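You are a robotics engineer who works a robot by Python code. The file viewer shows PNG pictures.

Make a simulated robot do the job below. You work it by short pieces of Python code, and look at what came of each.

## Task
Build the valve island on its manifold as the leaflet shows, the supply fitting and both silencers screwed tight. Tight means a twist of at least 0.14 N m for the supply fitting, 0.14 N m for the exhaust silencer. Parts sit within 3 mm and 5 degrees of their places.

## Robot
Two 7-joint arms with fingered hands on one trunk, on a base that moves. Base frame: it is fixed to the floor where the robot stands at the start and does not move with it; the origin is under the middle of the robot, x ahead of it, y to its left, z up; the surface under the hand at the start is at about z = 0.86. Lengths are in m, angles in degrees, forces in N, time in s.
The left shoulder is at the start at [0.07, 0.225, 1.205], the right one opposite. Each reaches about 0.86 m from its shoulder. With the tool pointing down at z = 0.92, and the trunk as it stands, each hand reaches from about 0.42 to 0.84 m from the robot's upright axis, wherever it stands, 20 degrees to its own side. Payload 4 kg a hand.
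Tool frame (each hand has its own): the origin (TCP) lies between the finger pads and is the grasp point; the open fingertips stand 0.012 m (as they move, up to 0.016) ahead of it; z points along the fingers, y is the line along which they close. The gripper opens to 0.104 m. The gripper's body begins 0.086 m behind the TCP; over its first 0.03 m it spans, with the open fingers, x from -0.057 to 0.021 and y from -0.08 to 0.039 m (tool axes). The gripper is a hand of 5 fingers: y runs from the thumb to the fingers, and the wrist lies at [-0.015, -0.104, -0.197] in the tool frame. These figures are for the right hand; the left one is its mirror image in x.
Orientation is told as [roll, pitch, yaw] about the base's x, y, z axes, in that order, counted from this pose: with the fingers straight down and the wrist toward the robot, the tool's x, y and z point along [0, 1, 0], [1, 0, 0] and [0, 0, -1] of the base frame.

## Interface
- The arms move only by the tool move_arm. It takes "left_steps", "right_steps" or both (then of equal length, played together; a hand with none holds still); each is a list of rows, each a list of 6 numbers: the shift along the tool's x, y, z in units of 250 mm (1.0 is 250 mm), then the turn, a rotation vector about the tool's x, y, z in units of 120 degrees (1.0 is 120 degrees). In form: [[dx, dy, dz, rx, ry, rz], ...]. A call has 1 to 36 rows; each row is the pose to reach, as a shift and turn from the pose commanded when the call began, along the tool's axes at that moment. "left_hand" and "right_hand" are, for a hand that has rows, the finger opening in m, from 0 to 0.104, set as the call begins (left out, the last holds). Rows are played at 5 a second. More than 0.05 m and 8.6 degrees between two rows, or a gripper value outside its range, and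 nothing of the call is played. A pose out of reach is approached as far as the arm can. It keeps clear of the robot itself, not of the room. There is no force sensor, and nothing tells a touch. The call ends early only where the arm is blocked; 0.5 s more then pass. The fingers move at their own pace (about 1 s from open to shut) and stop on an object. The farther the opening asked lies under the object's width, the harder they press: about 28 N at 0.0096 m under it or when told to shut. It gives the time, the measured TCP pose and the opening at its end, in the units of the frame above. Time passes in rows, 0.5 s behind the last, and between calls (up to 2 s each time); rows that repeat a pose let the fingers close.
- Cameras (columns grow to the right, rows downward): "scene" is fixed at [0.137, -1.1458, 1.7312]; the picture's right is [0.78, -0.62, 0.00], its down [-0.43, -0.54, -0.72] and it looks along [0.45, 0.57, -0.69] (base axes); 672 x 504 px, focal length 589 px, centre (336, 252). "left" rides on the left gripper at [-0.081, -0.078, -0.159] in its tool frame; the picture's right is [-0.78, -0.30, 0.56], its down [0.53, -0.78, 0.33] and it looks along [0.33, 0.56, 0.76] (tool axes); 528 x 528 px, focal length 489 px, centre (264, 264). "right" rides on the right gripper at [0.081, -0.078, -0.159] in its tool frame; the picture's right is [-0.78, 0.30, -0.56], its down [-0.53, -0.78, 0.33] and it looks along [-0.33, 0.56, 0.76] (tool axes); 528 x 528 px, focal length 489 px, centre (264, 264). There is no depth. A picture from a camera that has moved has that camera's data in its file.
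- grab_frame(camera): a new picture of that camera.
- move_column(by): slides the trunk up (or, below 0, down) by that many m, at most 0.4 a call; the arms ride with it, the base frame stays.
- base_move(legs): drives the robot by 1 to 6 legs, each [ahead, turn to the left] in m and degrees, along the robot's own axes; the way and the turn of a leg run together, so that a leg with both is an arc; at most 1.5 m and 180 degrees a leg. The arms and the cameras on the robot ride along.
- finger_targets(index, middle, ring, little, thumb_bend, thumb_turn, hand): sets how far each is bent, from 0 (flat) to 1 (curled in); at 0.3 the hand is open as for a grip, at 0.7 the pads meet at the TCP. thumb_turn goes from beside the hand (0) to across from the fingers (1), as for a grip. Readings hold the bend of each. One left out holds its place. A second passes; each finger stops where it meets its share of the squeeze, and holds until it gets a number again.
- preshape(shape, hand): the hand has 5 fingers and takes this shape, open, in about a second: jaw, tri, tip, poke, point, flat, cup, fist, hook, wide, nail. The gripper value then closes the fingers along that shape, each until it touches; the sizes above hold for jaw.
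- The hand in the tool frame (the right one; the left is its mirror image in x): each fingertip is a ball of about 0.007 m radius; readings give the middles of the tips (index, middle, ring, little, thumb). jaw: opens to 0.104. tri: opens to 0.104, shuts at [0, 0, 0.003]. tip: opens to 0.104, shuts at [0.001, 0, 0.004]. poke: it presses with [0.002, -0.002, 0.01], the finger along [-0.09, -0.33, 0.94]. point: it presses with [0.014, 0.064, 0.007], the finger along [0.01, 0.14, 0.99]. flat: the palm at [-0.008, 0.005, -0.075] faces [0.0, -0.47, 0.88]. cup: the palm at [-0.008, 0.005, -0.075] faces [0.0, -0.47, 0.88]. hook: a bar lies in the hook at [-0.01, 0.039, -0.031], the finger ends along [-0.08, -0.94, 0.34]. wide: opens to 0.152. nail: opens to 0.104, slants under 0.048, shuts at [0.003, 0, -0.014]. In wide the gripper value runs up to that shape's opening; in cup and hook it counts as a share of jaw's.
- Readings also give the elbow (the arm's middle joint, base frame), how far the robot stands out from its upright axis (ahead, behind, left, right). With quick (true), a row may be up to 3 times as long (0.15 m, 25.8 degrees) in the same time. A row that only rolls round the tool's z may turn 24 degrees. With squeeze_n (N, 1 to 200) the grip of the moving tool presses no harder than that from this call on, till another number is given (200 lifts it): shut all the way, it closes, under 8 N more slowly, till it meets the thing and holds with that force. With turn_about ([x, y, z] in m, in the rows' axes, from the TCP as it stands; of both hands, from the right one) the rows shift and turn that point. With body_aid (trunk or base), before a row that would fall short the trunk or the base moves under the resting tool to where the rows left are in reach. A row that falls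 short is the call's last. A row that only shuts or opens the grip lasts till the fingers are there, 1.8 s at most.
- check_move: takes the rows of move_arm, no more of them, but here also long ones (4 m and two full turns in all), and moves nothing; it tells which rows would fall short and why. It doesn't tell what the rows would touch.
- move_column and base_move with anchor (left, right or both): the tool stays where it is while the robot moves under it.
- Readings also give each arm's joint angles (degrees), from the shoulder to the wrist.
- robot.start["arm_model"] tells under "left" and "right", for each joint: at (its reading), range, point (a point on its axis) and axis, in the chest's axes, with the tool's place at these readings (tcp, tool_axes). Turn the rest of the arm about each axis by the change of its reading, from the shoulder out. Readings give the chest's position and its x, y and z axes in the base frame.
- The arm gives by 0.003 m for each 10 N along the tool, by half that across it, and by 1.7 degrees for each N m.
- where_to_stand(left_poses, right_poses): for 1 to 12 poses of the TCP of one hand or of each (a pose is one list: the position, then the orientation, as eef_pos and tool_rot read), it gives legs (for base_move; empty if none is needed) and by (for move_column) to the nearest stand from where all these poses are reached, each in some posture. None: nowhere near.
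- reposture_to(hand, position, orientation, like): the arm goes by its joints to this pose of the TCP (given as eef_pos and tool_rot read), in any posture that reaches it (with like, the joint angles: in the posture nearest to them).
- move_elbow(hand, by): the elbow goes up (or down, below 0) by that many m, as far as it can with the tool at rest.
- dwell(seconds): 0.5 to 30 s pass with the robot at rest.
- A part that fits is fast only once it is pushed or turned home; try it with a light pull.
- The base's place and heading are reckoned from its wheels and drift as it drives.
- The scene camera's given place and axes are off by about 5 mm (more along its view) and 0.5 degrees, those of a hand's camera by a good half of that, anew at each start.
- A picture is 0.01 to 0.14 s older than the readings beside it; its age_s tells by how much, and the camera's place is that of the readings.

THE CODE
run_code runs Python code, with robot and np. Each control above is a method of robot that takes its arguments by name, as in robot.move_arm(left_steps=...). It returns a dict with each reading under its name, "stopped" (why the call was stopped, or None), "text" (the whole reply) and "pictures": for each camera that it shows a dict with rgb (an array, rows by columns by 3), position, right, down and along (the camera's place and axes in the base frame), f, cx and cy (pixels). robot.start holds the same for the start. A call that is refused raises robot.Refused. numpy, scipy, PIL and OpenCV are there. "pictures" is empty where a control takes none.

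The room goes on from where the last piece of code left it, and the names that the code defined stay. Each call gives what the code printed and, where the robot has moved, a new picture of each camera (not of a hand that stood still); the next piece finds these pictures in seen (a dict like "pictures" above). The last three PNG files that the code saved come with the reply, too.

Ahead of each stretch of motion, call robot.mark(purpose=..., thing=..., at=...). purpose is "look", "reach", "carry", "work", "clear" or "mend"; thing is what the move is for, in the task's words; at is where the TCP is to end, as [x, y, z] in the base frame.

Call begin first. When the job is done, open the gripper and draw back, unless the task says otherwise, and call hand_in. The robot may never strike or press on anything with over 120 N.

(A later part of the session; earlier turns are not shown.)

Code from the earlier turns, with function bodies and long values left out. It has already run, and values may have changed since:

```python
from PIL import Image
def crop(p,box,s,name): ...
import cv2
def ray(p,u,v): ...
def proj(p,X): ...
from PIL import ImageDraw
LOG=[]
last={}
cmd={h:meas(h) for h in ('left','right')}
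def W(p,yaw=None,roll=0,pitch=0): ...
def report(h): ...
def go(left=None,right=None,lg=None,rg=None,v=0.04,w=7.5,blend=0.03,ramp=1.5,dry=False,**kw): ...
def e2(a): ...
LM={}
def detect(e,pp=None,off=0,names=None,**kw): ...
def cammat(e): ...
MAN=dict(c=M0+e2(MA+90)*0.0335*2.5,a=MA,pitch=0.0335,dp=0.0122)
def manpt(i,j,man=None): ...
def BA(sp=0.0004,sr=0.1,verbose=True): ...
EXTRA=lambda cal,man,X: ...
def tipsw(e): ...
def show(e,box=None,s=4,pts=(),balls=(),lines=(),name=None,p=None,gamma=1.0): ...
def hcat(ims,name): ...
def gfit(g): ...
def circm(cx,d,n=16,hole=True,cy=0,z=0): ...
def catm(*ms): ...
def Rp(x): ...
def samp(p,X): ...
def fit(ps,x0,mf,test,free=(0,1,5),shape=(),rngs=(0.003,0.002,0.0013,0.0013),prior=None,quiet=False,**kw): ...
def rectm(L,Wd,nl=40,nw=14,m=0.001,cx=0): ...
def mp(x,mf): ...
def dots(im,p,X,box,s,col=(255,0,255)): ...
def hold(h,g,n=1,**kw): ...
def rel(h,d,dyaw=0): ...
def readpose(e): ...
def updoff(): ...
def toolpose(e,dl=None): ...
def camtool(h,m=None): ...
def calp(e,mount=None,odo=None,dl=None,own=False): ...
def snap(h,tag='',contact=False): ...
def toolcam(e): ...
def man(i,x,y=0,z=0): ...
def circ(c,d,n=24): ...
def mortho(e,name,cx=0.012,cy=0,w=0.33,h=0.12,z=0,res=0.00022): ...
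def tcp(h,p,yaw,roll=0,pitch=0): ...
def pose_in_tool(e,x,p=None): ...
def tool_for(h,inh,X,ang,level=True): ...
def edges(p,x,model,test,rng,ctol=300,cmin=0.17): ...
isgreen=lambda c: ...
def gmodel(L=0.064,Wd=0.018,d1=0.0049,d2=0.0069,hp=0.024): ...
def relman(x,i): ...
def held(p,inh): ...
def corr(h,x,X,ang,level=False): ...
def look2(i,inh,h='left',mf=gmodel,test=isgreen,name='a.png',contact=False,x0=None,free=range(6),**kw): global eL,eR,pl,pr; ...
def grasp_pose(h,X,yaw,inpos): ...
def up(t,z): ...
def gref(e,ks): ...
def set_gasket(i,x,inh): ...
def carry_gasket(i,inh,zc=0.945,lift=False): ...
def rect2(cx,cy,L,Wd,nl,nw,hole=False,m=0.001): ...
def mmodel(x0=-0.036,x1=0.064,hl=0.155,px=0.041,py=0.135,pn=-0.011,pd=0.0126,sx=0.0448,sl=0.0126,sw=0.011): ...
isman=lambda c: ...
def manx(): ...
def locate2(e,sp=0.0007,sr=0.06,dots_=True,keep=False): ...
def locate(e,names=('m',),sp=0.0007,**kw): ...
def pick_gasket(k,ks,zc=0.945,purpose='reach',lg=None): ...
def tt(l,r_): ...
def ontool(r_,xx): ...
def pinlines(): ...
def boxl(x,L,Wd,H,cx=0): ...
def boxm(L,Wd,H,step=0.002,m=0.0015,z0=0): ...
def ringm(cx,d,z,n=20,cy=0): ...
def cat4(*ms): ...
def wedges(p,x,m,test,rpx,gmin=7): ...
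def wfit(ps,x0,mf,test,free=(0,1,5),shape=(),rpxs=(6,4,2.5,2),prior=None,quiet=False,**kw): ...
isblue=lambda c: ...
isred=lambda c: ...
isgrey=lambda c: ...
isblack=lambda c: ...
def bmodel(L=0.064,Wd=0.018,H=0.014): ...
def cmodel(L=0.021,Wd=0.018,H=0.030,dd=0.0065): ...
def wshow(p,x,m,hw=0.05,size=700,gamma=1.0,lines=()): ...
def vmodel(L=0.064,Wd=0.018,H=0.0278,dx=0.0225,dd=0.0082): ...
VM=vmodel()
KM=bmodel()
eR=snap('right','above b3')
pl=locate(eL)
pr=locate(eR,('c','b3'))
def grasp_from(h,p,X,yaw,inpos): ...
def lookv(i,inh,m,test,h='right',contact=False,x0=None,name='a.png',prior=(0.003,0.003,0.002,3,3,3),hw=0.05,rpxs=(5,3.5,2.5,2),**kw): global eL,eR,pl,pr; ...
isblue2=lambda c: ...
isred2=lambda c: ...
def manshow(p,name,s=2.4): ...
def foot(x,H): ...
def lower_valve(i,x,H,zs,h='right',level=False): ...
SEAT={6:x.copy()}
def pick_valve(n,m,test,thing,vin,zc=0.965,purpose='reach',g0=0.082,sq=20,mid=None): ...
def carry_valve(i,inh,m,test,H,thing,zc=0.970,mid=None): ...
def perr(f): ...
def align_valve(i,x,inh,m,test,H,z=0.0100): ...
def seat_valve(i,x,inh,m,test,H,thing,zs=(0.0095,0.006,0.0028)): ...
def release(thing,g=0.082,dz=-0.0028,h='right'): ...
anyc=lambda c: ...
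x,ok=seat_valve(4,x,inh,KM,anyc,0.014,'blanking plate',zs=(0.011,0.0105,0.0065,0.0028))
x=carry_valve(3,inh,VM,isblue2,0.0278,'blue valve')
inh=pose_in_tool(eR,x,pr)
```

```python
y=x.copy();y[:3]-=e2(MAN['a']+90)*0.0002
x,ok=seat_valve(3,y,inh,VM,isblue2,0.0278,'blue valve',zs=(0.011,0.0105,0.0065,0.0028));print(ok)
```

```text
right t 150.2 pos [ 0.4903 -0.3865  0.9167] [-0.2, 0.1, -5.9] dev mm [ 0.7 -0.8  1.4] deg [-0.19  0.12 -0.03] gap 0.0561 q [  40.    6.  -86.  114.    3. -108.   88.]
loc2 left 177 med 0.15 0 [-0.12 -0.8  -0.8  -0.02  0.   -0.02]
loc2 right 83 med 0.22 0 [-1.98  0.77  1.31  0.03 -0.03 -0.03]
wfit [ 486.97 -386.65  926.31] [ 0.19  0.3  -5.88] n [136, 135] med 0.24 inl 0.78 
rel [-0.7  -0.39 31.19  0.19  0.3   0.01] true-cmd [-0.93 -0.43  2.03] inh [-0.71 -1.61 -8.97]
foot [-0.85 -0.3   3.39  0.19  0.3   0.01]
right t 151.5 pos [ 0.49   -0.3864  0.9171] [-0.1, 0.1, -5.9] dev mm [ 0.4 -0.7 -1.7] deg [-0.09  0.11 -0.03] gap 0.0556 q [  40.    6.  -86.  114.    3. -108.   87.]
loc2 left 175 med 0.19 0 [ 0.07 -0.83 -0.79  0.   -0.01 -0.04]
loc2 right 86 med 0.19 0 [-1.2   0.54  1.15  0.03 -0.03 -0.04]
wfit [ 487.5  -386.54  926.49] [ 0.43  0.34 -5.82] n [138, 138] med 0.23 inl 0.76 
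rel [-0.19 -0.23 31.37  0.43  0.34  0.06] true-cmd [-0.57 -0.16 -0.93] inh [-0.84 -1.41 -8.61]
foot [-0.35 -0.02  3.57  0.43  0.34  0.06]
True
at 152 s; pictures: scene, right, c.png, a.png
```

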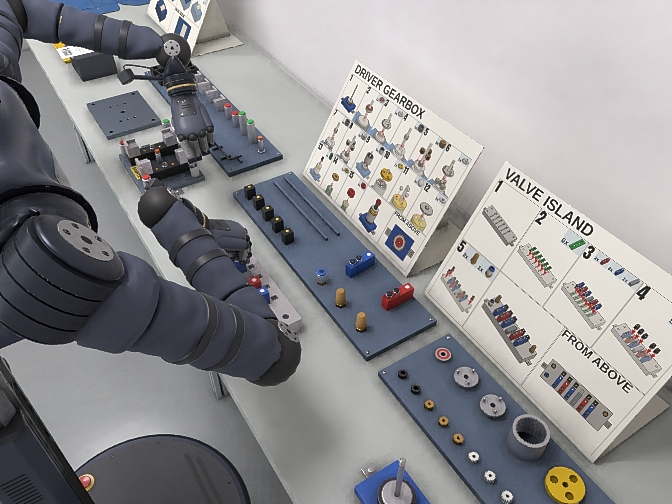

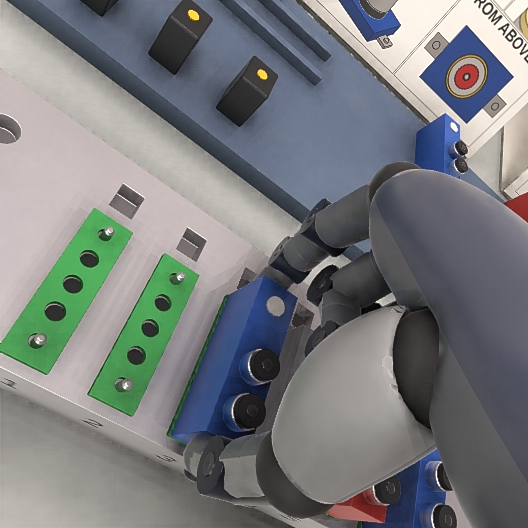

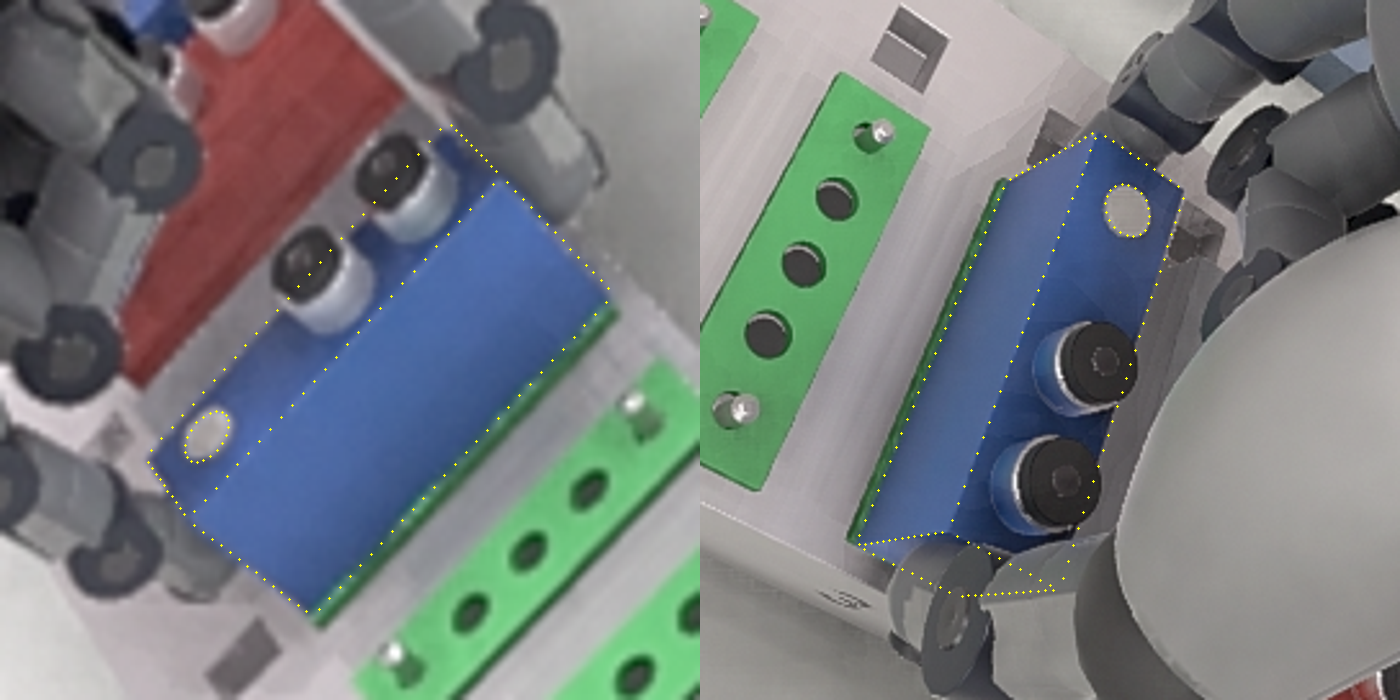

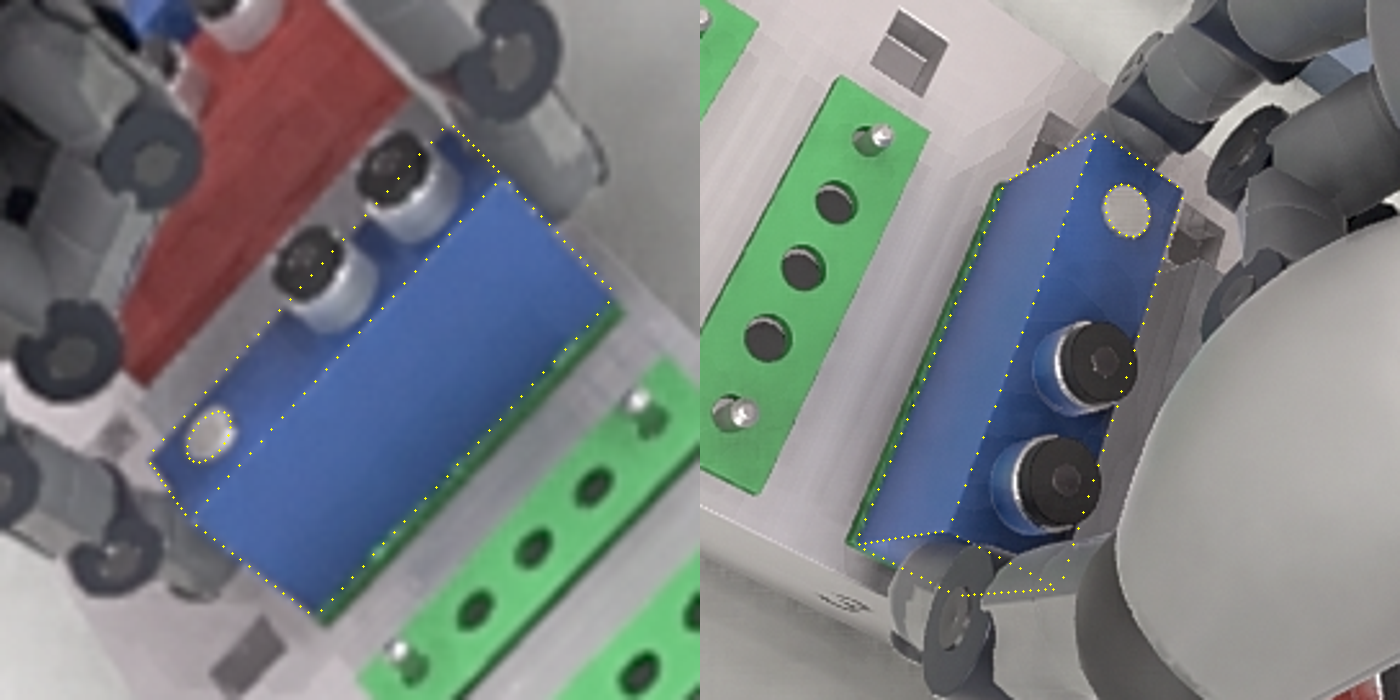

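```python
SEAT[3]=x.copy()
release('blue valve')
inh=pick_valve('r1',VM,isred2,'red valve',np.array([0.0,-0.001,-0.009]),zc=0.96)
x=carry_valve(2,inh,VM,isred2,0.0278,'red valve');inh=pose_in_tool(eR,x,pr);print(last['right_fingertips'][0],last['right_fingertips'][4])
```

```text
right t 152.4 pos [ 0.4903 -0.3861  0.9172] [-0.1, 0.0, -5.9] dev mm [ 0.7 -0.4  1.2] deg [-0.1   0.01 -0.03] gap 0.076 q [  40.    6.  -86.  114.    3. -108.   87.]
14
right t 155.7 pos [ 0.7122 -0.6292  0.8957] [-0.1, 0.0, -4.6] dev mm [-0.9 -0.3  0.5] deg [-0.1   0.01  0.07] gap 0.0854 q [ 48.  34. -66.  92.  26. -66.  57.]
right t 158.0 pos [ 0.7124 -0.6292  0.8952] [-0.1, 0.0, -4.6] dev mm [-0.7 -0.3 -0. ] deg [-0.1   0.01  0.07] gap 0.0554 q [ 48.  34. -66.  92.  25. -66.  57.]
wfit [ 713.15 -630.57  904.9 ] [ 0.    0.   -3.87] n [138] med 0.20 inl 0.73 
inh [-0.0008  0.0003 -0.0091] [0.0001, 0.0356, 0.0035] [-0.0003, -0.0369, 0.0034]
right t 161.5 pos [ 0.4906 -0.3515  0.9268] [0.0, -0.2, -6.4] dev mm [-0.2  0.2  1.2] deg [-0.02 -0.2   0.21] gap 0.0551 q [  42.   -0.  -87.  109.    5. -110.   90.]
loc2 left 155 med 0.15 0 [-0.07 -1.3  -0.92 -0.02 -0.02  0.01]
loc2 right 89 med 0.21 0 [-0.52  0.5   0.63  0.02 -0.03 -0.02]
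wfit [ 490.78 -352.31  936.22] [ 0.7   0.21 -6.43] n [136, 141] med 0.23 inl 0.81 
rel [-0.44  1.1  41.11  0.7   0.21 -0.54] true-cmd [-0.52 -0.22  1.55] inh [-0.36  0.54 -9.04]
foot [-0.54  1.44 13.31  0.7   0.21 -0.54]
[0.0001, 0.0356, 0.0035] [0.0002, -0.0372, 0.0032]
at 161 s; pictures: scene, right, b.png, a.png
```

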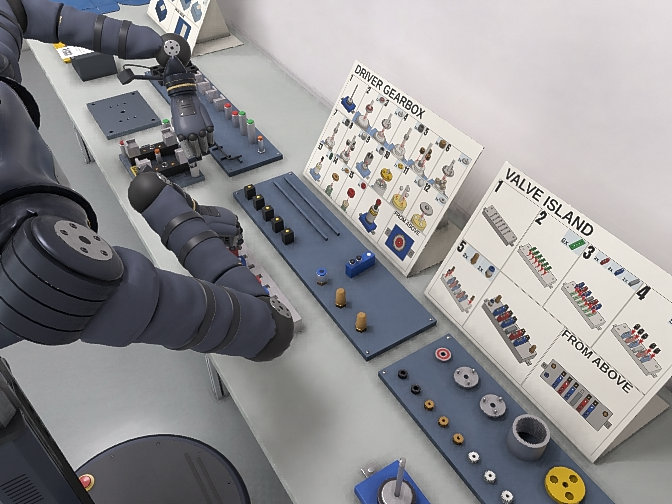

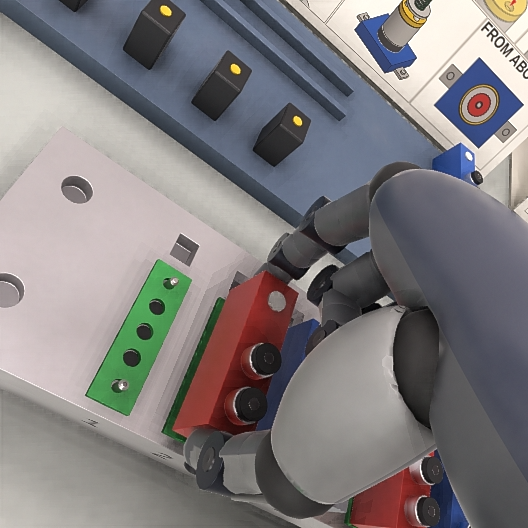

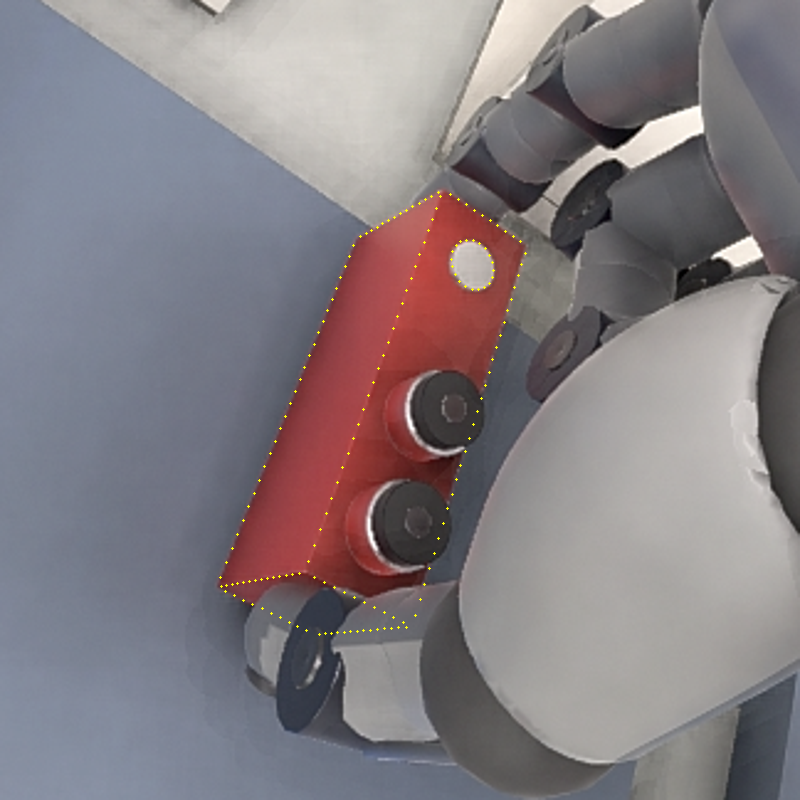

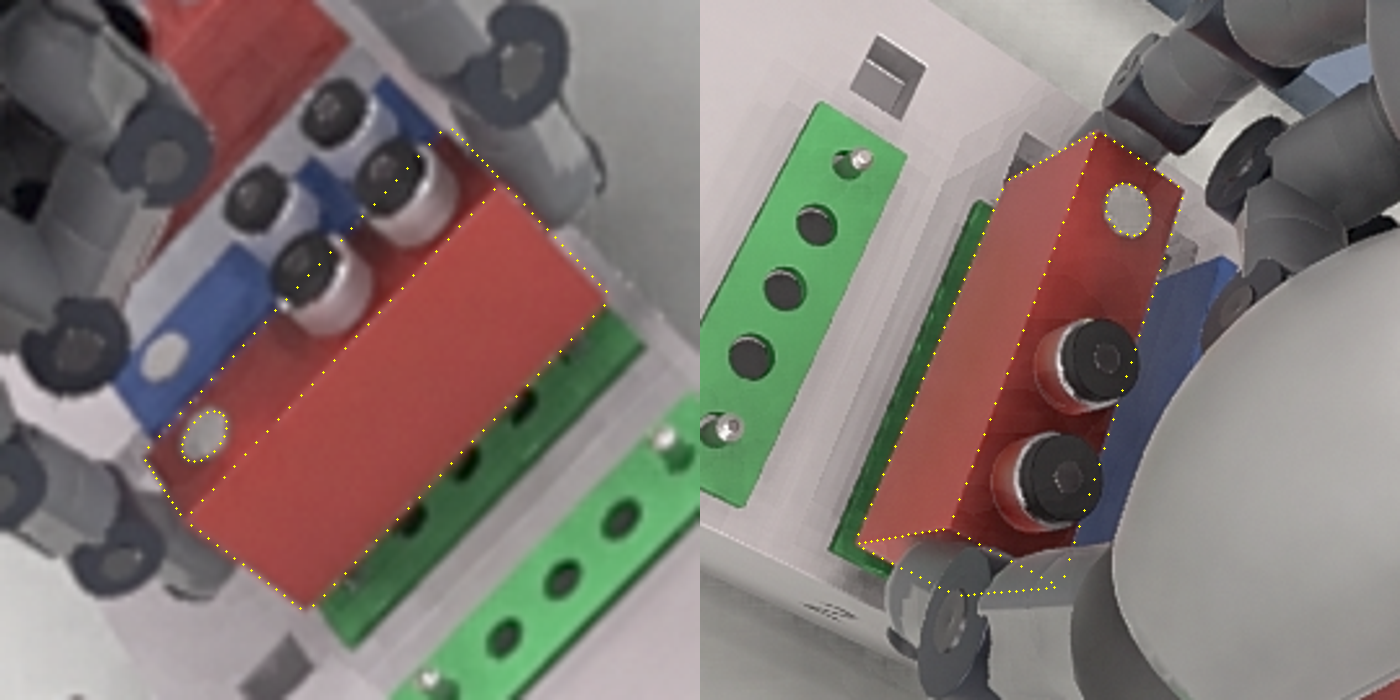

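```python
y=x.copy();y[:3]-=e2(MAN['a']+90)*0.0002
x,ok=seat_valve(2,y,inh,VM,isred2,0.0278,'red valve',zs=(0.011,0.0105,0.0065,0.0028));print(ok)
```

```text
right t 162.5 pos [ 0.4914 -0.3527  0.9158] [0.0, -0.1, -6.4] dev mm [0.2 0.3 0.7] deg [-0.01 -0.1  -0.33] gap 0.0551 q [  41.    1.  -88.  108.    4. -108.   90.]
loc2 left 139 med 0.15 0 [ 0.02 -1.13 -0.67 -0.01 -0.   -0.03]
loc2 right 90 med 0.20 0 [-1.47  0.66  0.52  0.03 -0.01 -0.06]
wfit [ 490.62 -353.25  926.59] [ 0.2   0.61 -6.55] n [138, 140] med 0.26 inl 0.76 
rel [-0.5   0.14 31.47  0.2   0.61 -0.66] true-cmd [-0.91 -0.24  1.62] inh [-0.01  0.31 -9.84]
foot [-0.79  0.24  3.67  0.2   0.61 -0.66]
right t 163.7 pos [ 0.4918 -0.3528  0.9162] [-0.1, -0.1, -6.4] dev mm [ 0.6  0.2 -2.4] deg [-0.11 -0.09 -0.33] gap 0.0545 q [  41.    1.  -88.  108.    4. -108.   90.]
loc2 left 147 med 0.18 0 [-0.03 -0.93 -1.15  0.01 -0.01 -0.06]
loc2 right 89 med 0.22 0 [-1.46  0.83  0.41  0.03 -0.02 -0.05]
wfit [ 490.7  -353.53  926.59] [ 0.22  0.09 -6.46] n [138, 140] med 0.25 inl 0.77 
rel [-0.39 -0.12 31.47  0.22  0.09 -0.57] true-cmd [-0.51 -0.26 -1.51] inh [-0.31  0.03 -9.48]
foot [-0.43 -0.01  3.67  0.22  0.09 -0.57]
True
at 164 s; pictures: scene, right, c.png, a.png
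```

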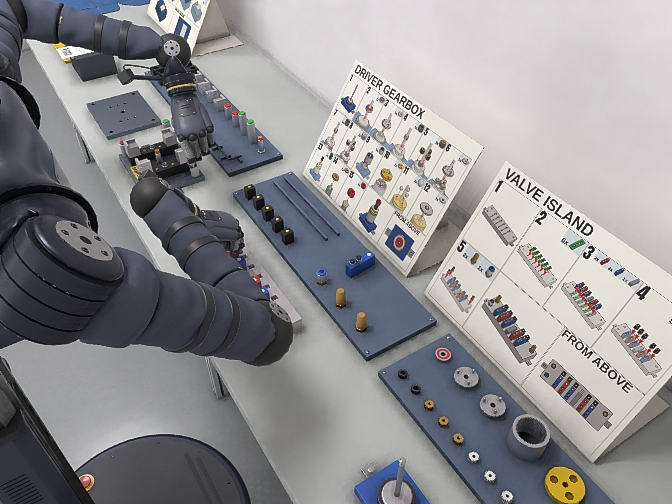

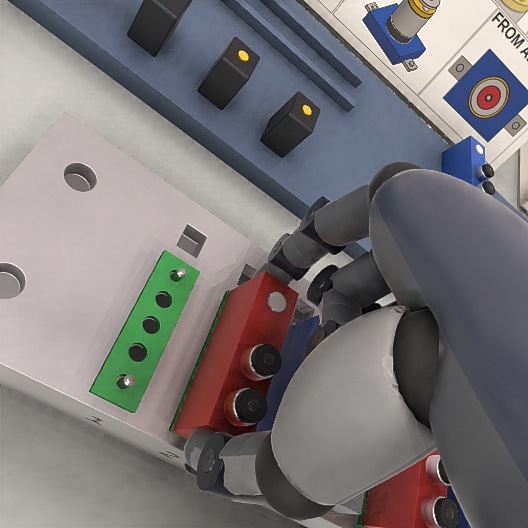

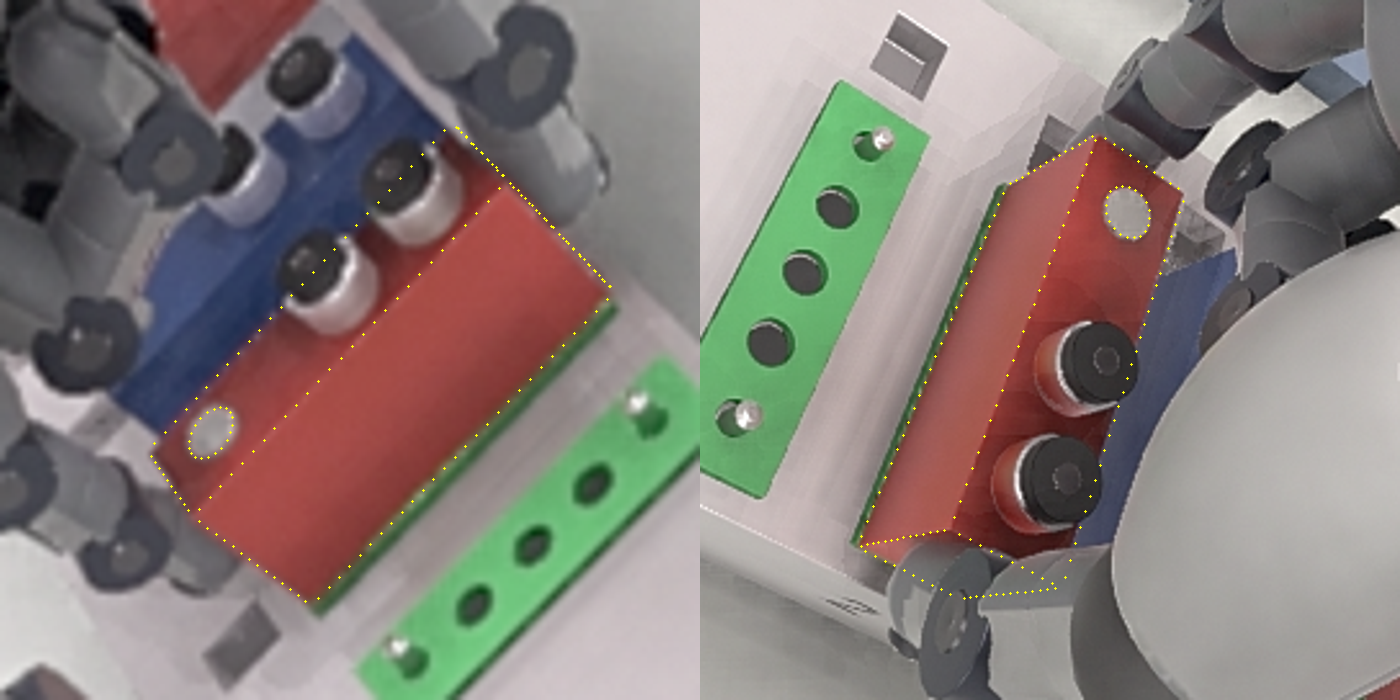

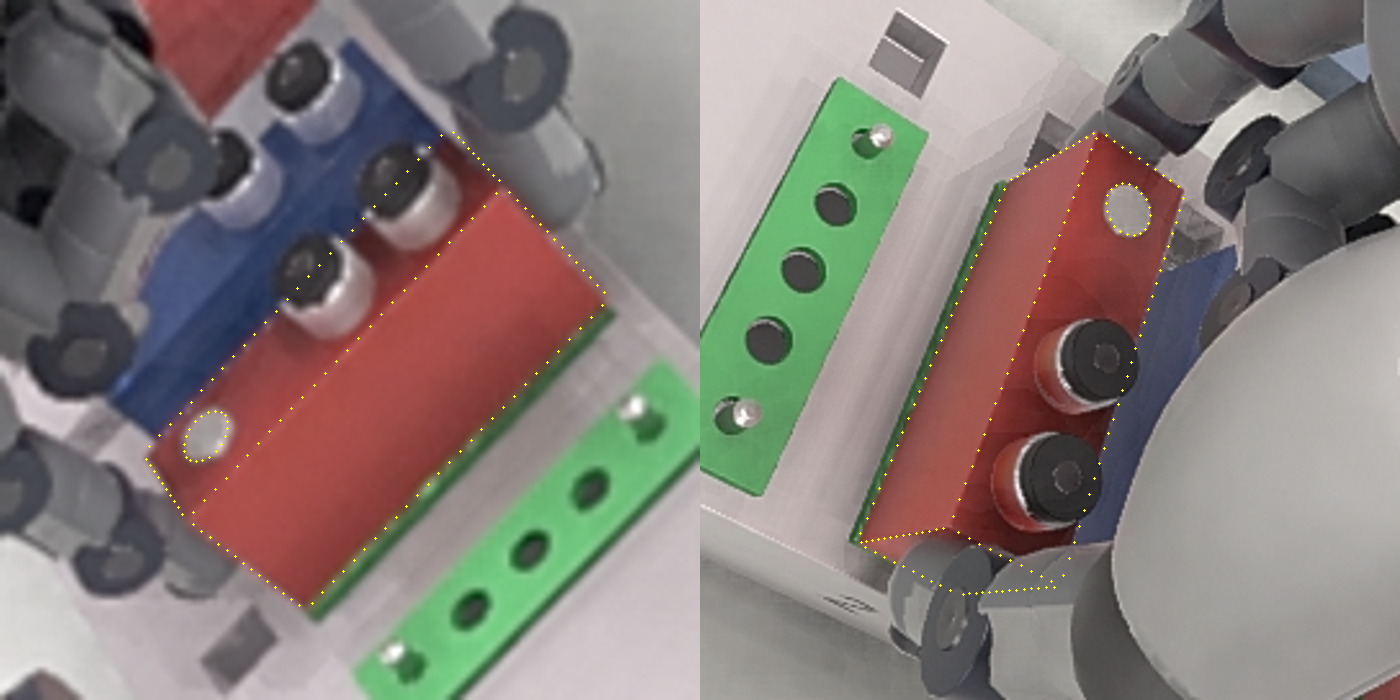

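```python
SEAT[2]=x.copy()
release('red valve')
inh=pick_valve('b1',VM,isblue,'blue valve',np.array([0.0,-0.001,-0.009]),zc=0.96)
x=carry_valve(1,inh,VM,isblue2,0.0278,'blue valve');inh=pose_in_tool(eR,x,pr);print(last['right_fingertips'][0],last['right_fingertips'][4])
```

```text
right t 164.6 pos [ 0.4929 -0.3527  0.9167] [0.0, -0.2, -6.4] dev mm [1.7 0.3 0.9] deg [-0.02 -0.2  -0.33] gap 0.0731 q [  41.    1.  -88.  108.    4. -108.   90.]
13
right t 167.8 pos [ 0.7153 -0.5165  0.8961] [0.1, 0.0, 0.5] dev mm [1.9 0.1 0.9] deg [ 0.1   0.   -0.42] gap 0.0823 q [ 51.  20. -72.  87.  22. -70.  60.]
right t 169.9 pos [ 0.7151 -0.5166  0.8958] [0.1, -0.1, 0.5] dev mm [ 1.7 -0.   0.6] deg [ 0.1  -0.1  -0.42] gap 0.0554 q [ 51.  20. -72.  87.  22. -70.  60.]
wfit [ 714.48 -518.55  904.86] [0.   0.   1.32] n [128] med 0.33 inl 0.69 
inh [-0.0011  0.0008 -0.009 ] [0.0011, 0.0352, 0.0037] [0.0002, -0.0358, 0.0033]
right t 173.0 pos [ 0.4937 -0.3185  0.926 ] [0.0, -0.1, -6.5] dev mm [-0.1 -0.1  0.3] deg [-0.01 -0.1   0.15] gap 0.0548 q [  47.   -6.  -92.  103.   11. -108.   96.]
loc2 left 127 med 0.19 0 [-0.29 -1.25 -0.92  0.01 -0.    0.  ]
loc2 right 88 med 0.24 0 [-0.98  0.5   0.6   0.03 -0.01 -0.01]
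wfit [ 493.57 -319.26  935.67] [ 0.92  0.55 -6.98] n [139, 139] med 0.21 inl 0.76 
rel [-1.05  1.2  40.55  0.92  0.55 -1.09] true-cmd [-0.89 -0.37  1.14] inh [-0.37  0.72 -8.79]
foot [-1.31  1.65 12.76  0.92  0.55 -1.09]
[0.0011, 0.0352, 0.0037] [0.0016, -0.0361, 0.0036]
at 173 s; pictures: scene, right, b.png, a.png
```

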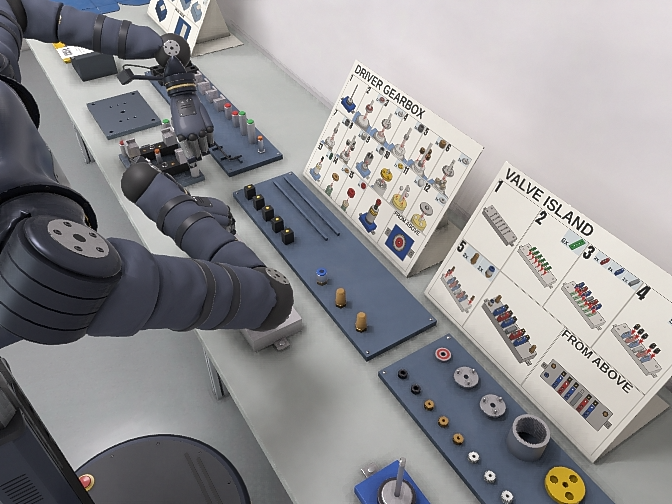

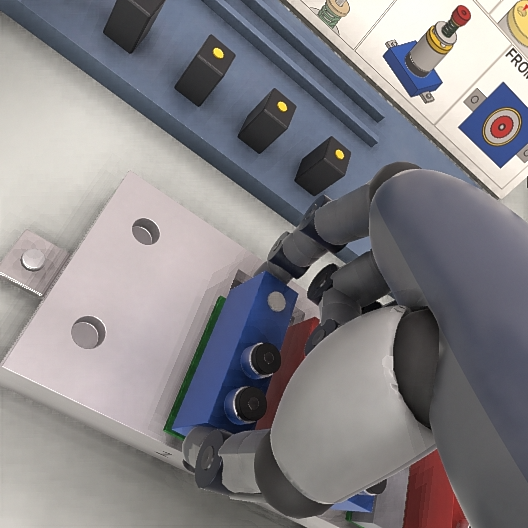

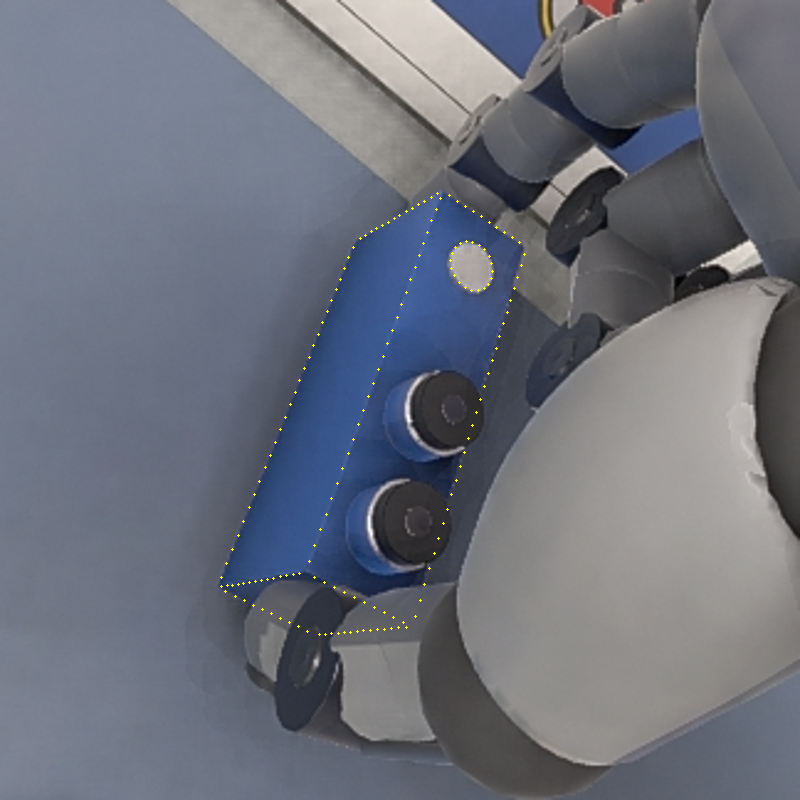

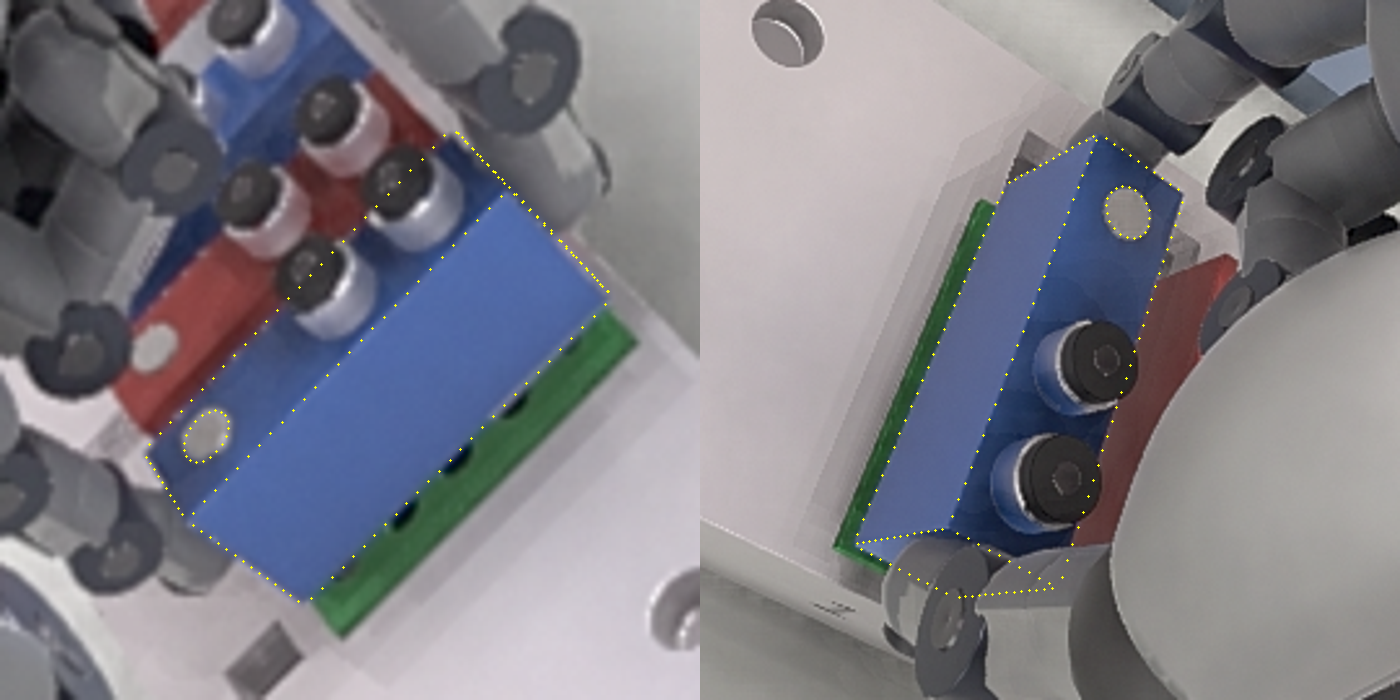

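```python
y=x.copy();y[:3]-=e2(MAN['a']+90)*0.0002
x,ok=seat_valve(1,y,inh,VM,isblue2,0.0278,'blue valve',zs=(0.011,0.0105,0.0065,0.0028));print(ok)
```

```text
right t 174.1 pos [ 0.4959 -0.3202  0.9165] [0.0, -0.1, -5.6] dev mm [ 0.9 -0.2  0.7] deg [-0.01 -0.1  -0.05] gap 0.0539 q [  47.   -5.  -92.  102.   10. -106.   96.]
loc2 left 118 med 0.21 0 [-0.44 -0.92 -0.55  0.01 -0.   -0.04]
loc2 right 87 med 0.30 0 [-1.02  0.46  0.85  0.04 -0.01 -0.02]
wfit [ 494.69 -320.16  926.37] [ 0.03  0.46 -6.1 ] n [138, 136] med 0.27 inl 0.71 
rel [ 0.16  0.41 31.26  0.03  0.46 -0.22] true-cmd [-0.44  0.24  1.33] inh [-0.37  0.23 -9.26]
foot [-0.07  0.43  3.46  0.03  0.46 -0.22]
right t 175.5 pos [ 0.4957 -0.3193  0.9178] [0.0, 0.0, -5.7] dev mm [ 0.7  0.7 -1.5] deg [ 0.    0.   -0.15] gap 0.0538 q [  47.   -5.  -92.  102.   10. -106.   95.]
loc2 left 115 med 0.23 0 [-0.07 -0.91 -1.02  0.03 -0.01 -0.03]
loc2 right 86 med 0.28 0 [-1.21  0.04  0.22  0.02 -0.01  0.02]
wfit [ 494.28 -320.55  926.77] [ 0.06  0.56 -6.07] n [139, 136] med 0.21 inl 0.76 
rel [-0.21 -0.01 31.65  0.06  0.56 -0.19] true-cmd [-0.19 -0.34 -1.74] inh [-0.26 -0.45 -9.23]
foot [-0.48  0.02  3.85  0.06  0.56 -0.19]
True
at 176 s; pictures: scene, right, c.png, a.png
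```

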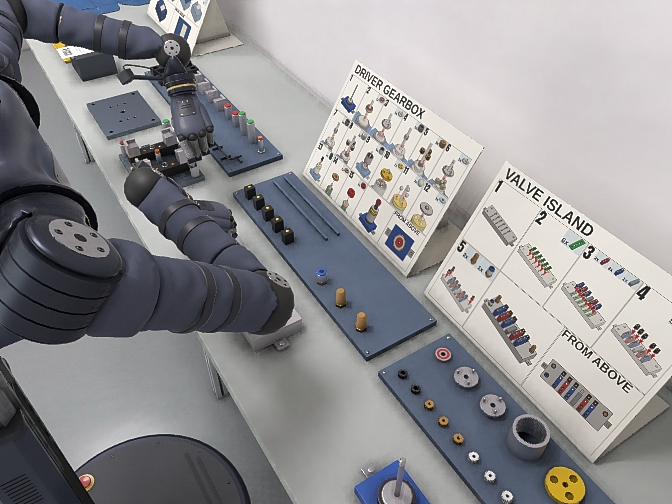

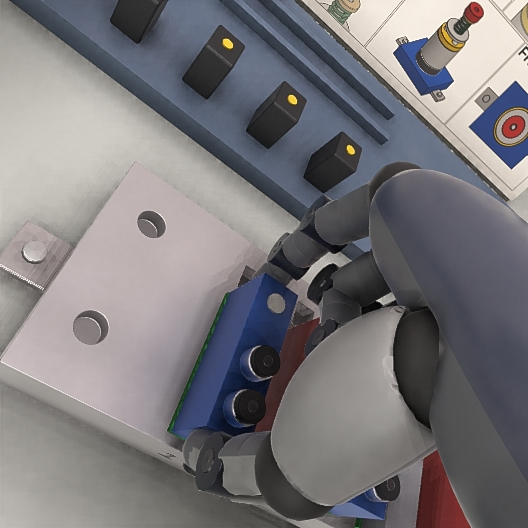

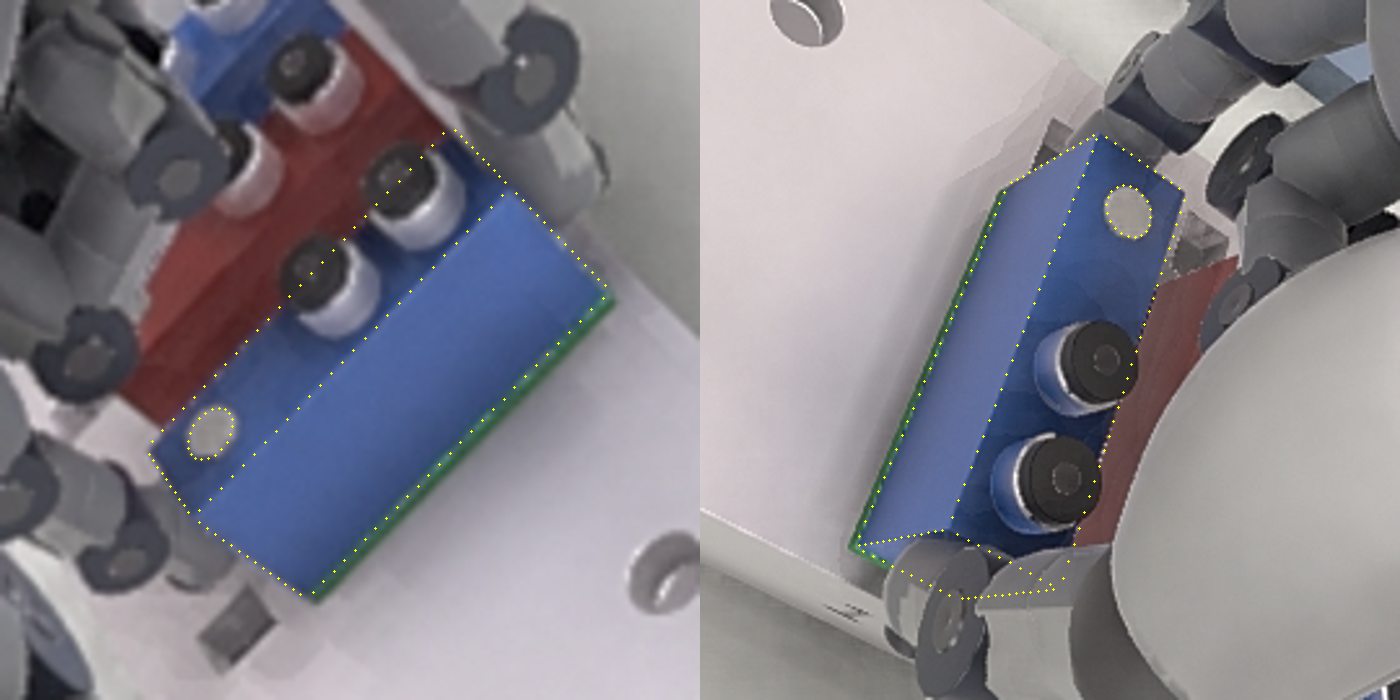

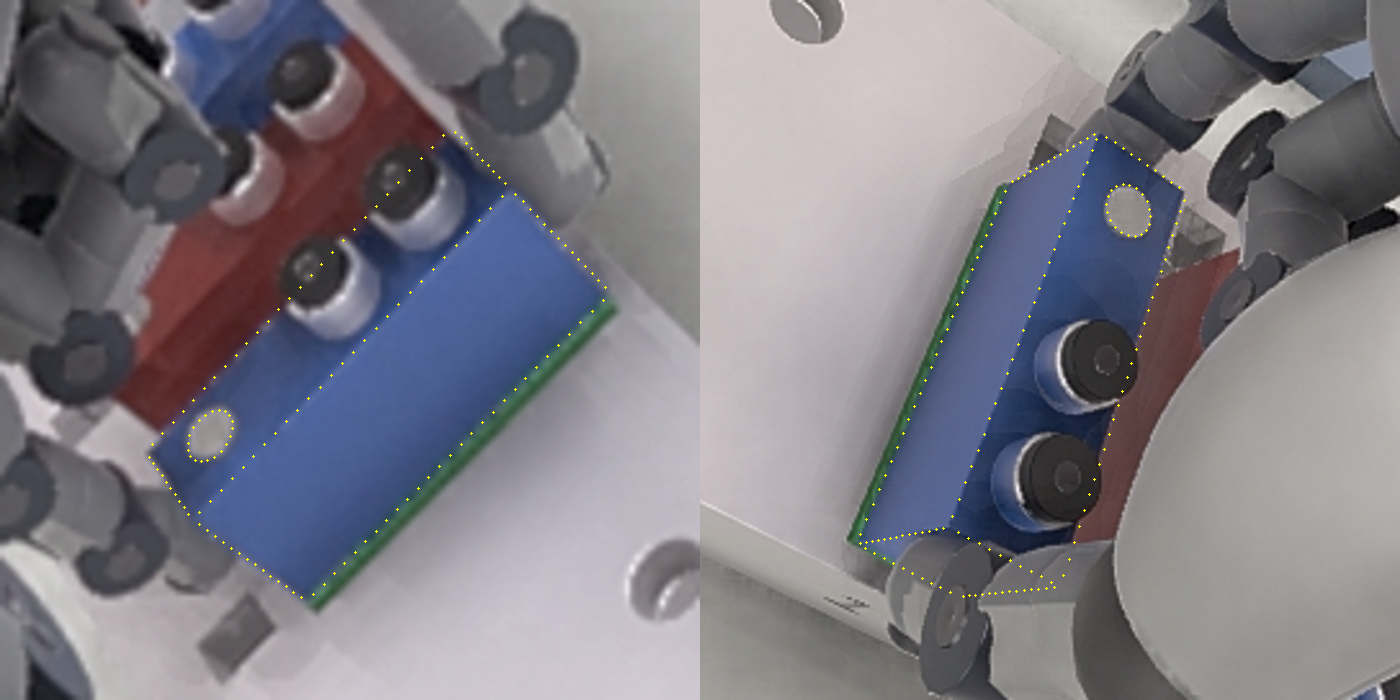

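```python
SEAT[1]=x.copy();pR1=pr
def tplane(e,u,v,xx):
    o,d=ray(toolcam(e),u,v);return np.round((o+d*(xx-o[0])/d[0])*1e3,1)
e=[e for e in LOG if e['tag']=='G4 closed'][0]
print('DIP',tplane(e,200+255/4.5,260+157/4.5,-0.0068),'IP',tplane(e,200+392/4.5,260+678/4.5,-0.0078))
PC=[calp(e_,own=True) for e_ in (LOG[7],LOG[11],LOG[5],[e for e in LOG if e['tag']=='G6 lifted'][0],[e for e in LOG if e['tag']=='G2 closed'][-1])]+[pR1]
C={}
C[3],CS=wfit(PC,np.r_[LM['c3'][0]-[0,0,0.0007],0,0,-5.9],cmodel,isblack,free=(0,1,2,5),shape=(0.022,0.018,0.030,0.0065),gmin=4)
for k in (1,2,4,5): C[k]=wfit(PC,np.r_[LM['c%d'%k][0][:2],C[3][2],0,0,-5.9],lambda:cmodel(*CS),isblack,free=(0,1,5),gmin=4)
hcat([wshow(p_,C[3],cmodel(*CS),hw=0.03,gamma=0.6) for p_ in (PC[4],PC[5])],'a.png')
crop(LOG[3],(310,100,350,140),16,'b.png')
# side view of the right hand's fingers from the left camera, rectified in the tool's y-z plane
def sideview(pcam,tp,tR,xx=0,res=0.00015,w=0.13,h=0.08):
    yy,zz=np.meshgrid(np.arange(-w/2,w/2,res),np.arange(-h+0.025,0.025,res));X=tp+xx*tR[:,0]+yy[...,None]*tR[:,1]+zz[...,None]*tR[:,2]
    uv=proj(pcam,X).astype(np.float32)-0.5;im=Image.fromarray(cv2.remap(pcam['rgb'],uv[...,0],uv[...,1],cv2.INTER_CUBIC));d=ImageDraw.Draw(im,'RGBA')
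    for k in np.arange(-0.06,0.061,0.01): d.line([(k+w/2)/res,0,(k+w/2)/res,im.height],fill=(255,255,0,90));d.text(((k+w/2)/res,2),'%d'%round(k*1e3),fill=(255,0,0))
    for k in np.arange(-0.05,0.021,0.01): d.line([0,(k+h-0.025)/res,im.width,(k+h-0.025)/res],fill=(255,255,0,90));d.text((2,(k+h-0.025)/res),'%d'%round(k*1e3),fill=(255,0,0))
    return im
sideview(pl,pr['tp'],pr['tR'],0.003).save('c.png')
```

```text
DIP [-6.8 24.  -8.5] IP [ -7.8 -26.4 -17.6]
wfit [ 652.94 -268.61  906.53] [ 0.    0.   -5.38] n [150, 152, 0, 173, 152, 134] med 0.30 inl 0.70 [21.47 17.11 29.24  6.08]
wfit [ 662.39 -178.78  906.53] [ 0.    0.   -6.34] n [37, 42, 0, 26, 0, 0] med 0.25 inl 0.70 
wfit [ 657.55 -223.65  906.53] [ 0.    0.   -5.43] n [151, 152, 0, 118, 42, 67] med 0.39 inl 0.56 
wfit [ 648.29 -313.55  906.53] [ 0.    0.   -5.85] n [151, 128, 132, 79, 151, 176] med 0.37 inl 0.63 
wfit [ 643.68 -358.5   906.53] [ 0.    0.   -5.67] n [149, 39, 101, 0, 133, 176] med 0.37 inl 0.65
at 176 s; pictures: a.png, b.png, c.png
```

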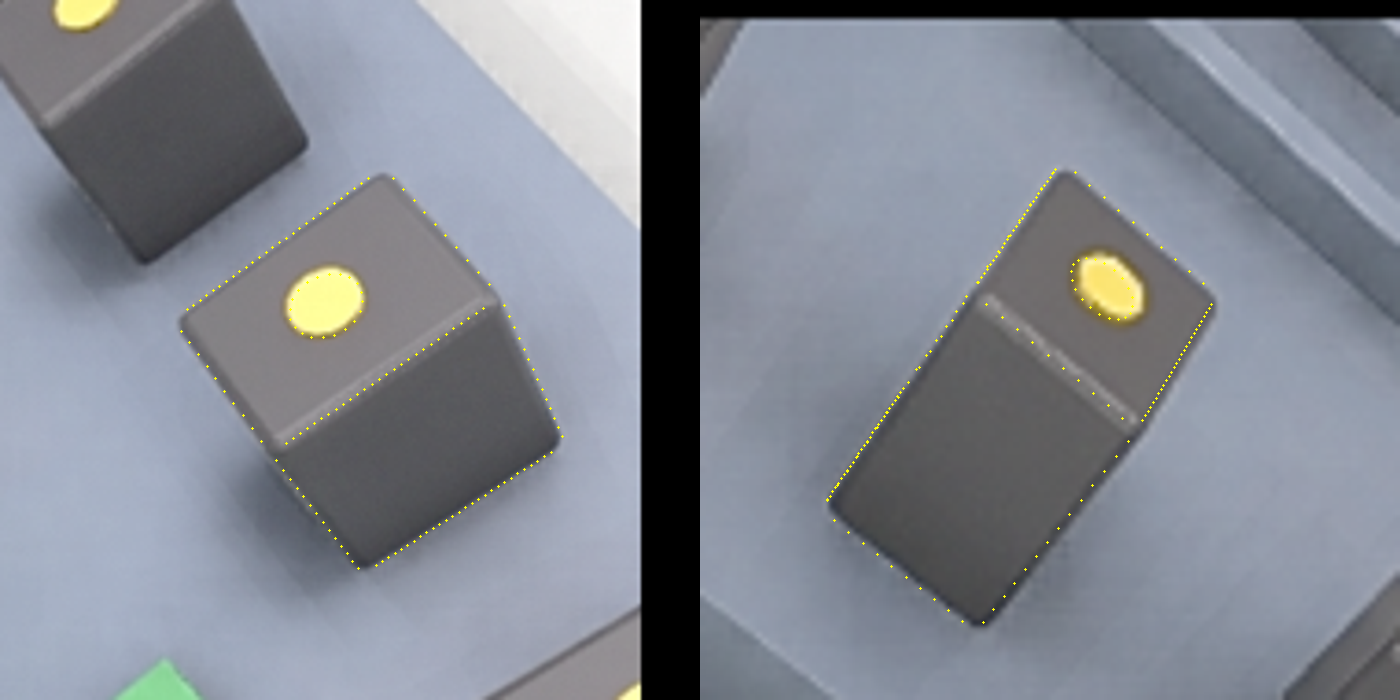

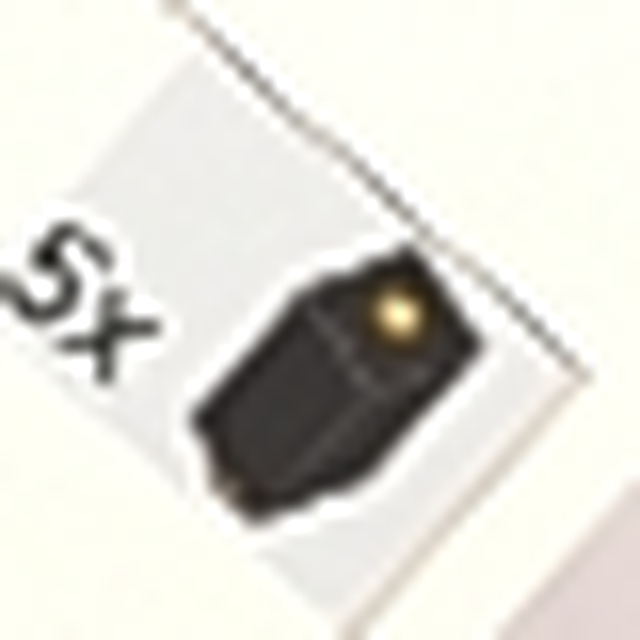

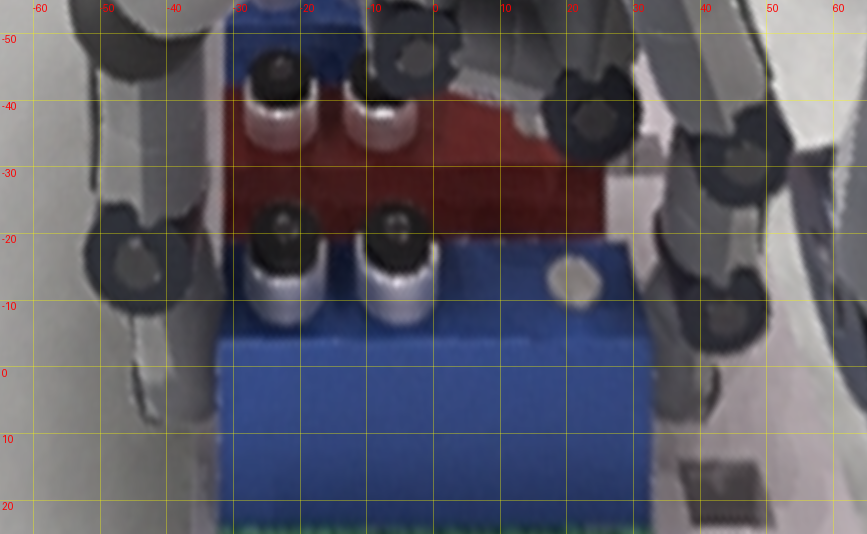

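```python
def simcam(h,t):
    tc,Cm=camtool(h);Cw=t[1]@Cm;return dict(position=t[0]+t[1]@tc,right=Cw[:,0],down=Cw[:,1],along=Cw[:,2],f=489.2,cx=264,cy=264)
for c_ in ([0.56,-0.66,1.02,100],[0.58,-0.65,1.0,105],[0.60,-0.64,1.0,110],[0.58,-0.64,0.98,100]):
    p_=simcam('right',W(c_[:3],c_[3]));print(c_,[np.round(proj(p_,man(i,0.045,0,z))).tolist() for i in (6,3,1) for z in (0,0.045)])
print(go(left=[W([0.644,-0.3585,0.90],-96),W([0.522,-0.49,0.93],-96)],right=[up(cmd['right'],0.97),W([0.55,-0.5,1.0],40),W([0.58,-0.65,1.0],105)],dry=True)['text'][:200])
```

```text
[0.56, -0.66, 1.02, 100] [[224.0, 182.0], [256.0, 152.0], [285.0, 127.0], [317.0, 97.0], [317.0, 98.0], [348.0, 69.0]]
[0.58, -0.65, 1.0, 105] [[228.0, 168.0], [262.0, 135.0], [298.0, 121.0], [333.0, 89.0], [334.0, 96.0], [368.0, 66.0]]
[0.6, -0.64, 1.0, 110] [[219.0, 164.0], [253.0, 130.0], [297.0, 125.0], [332.0, 94.0], [336.0, 105.0], [371.0, 75.0]]
[0.58, -0.64, 0.98, 100] [[218.0, 151.0], [254.0, 113.0], [287.0, 94.0], [324.0, 58.0], [322.0, 65.0], [358.0, 30.0]]
every row is in reach
left fingertips at the last pose, as now bent (base frame): [[0.517, -0.509, 0.945], [0.531, -0.486, 0.978], [0.547, -0.485, 0.986], [0.558, -0.485, 0.993], [0.522, -0.468, 0.946
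at 176 s; pictures: scene
```

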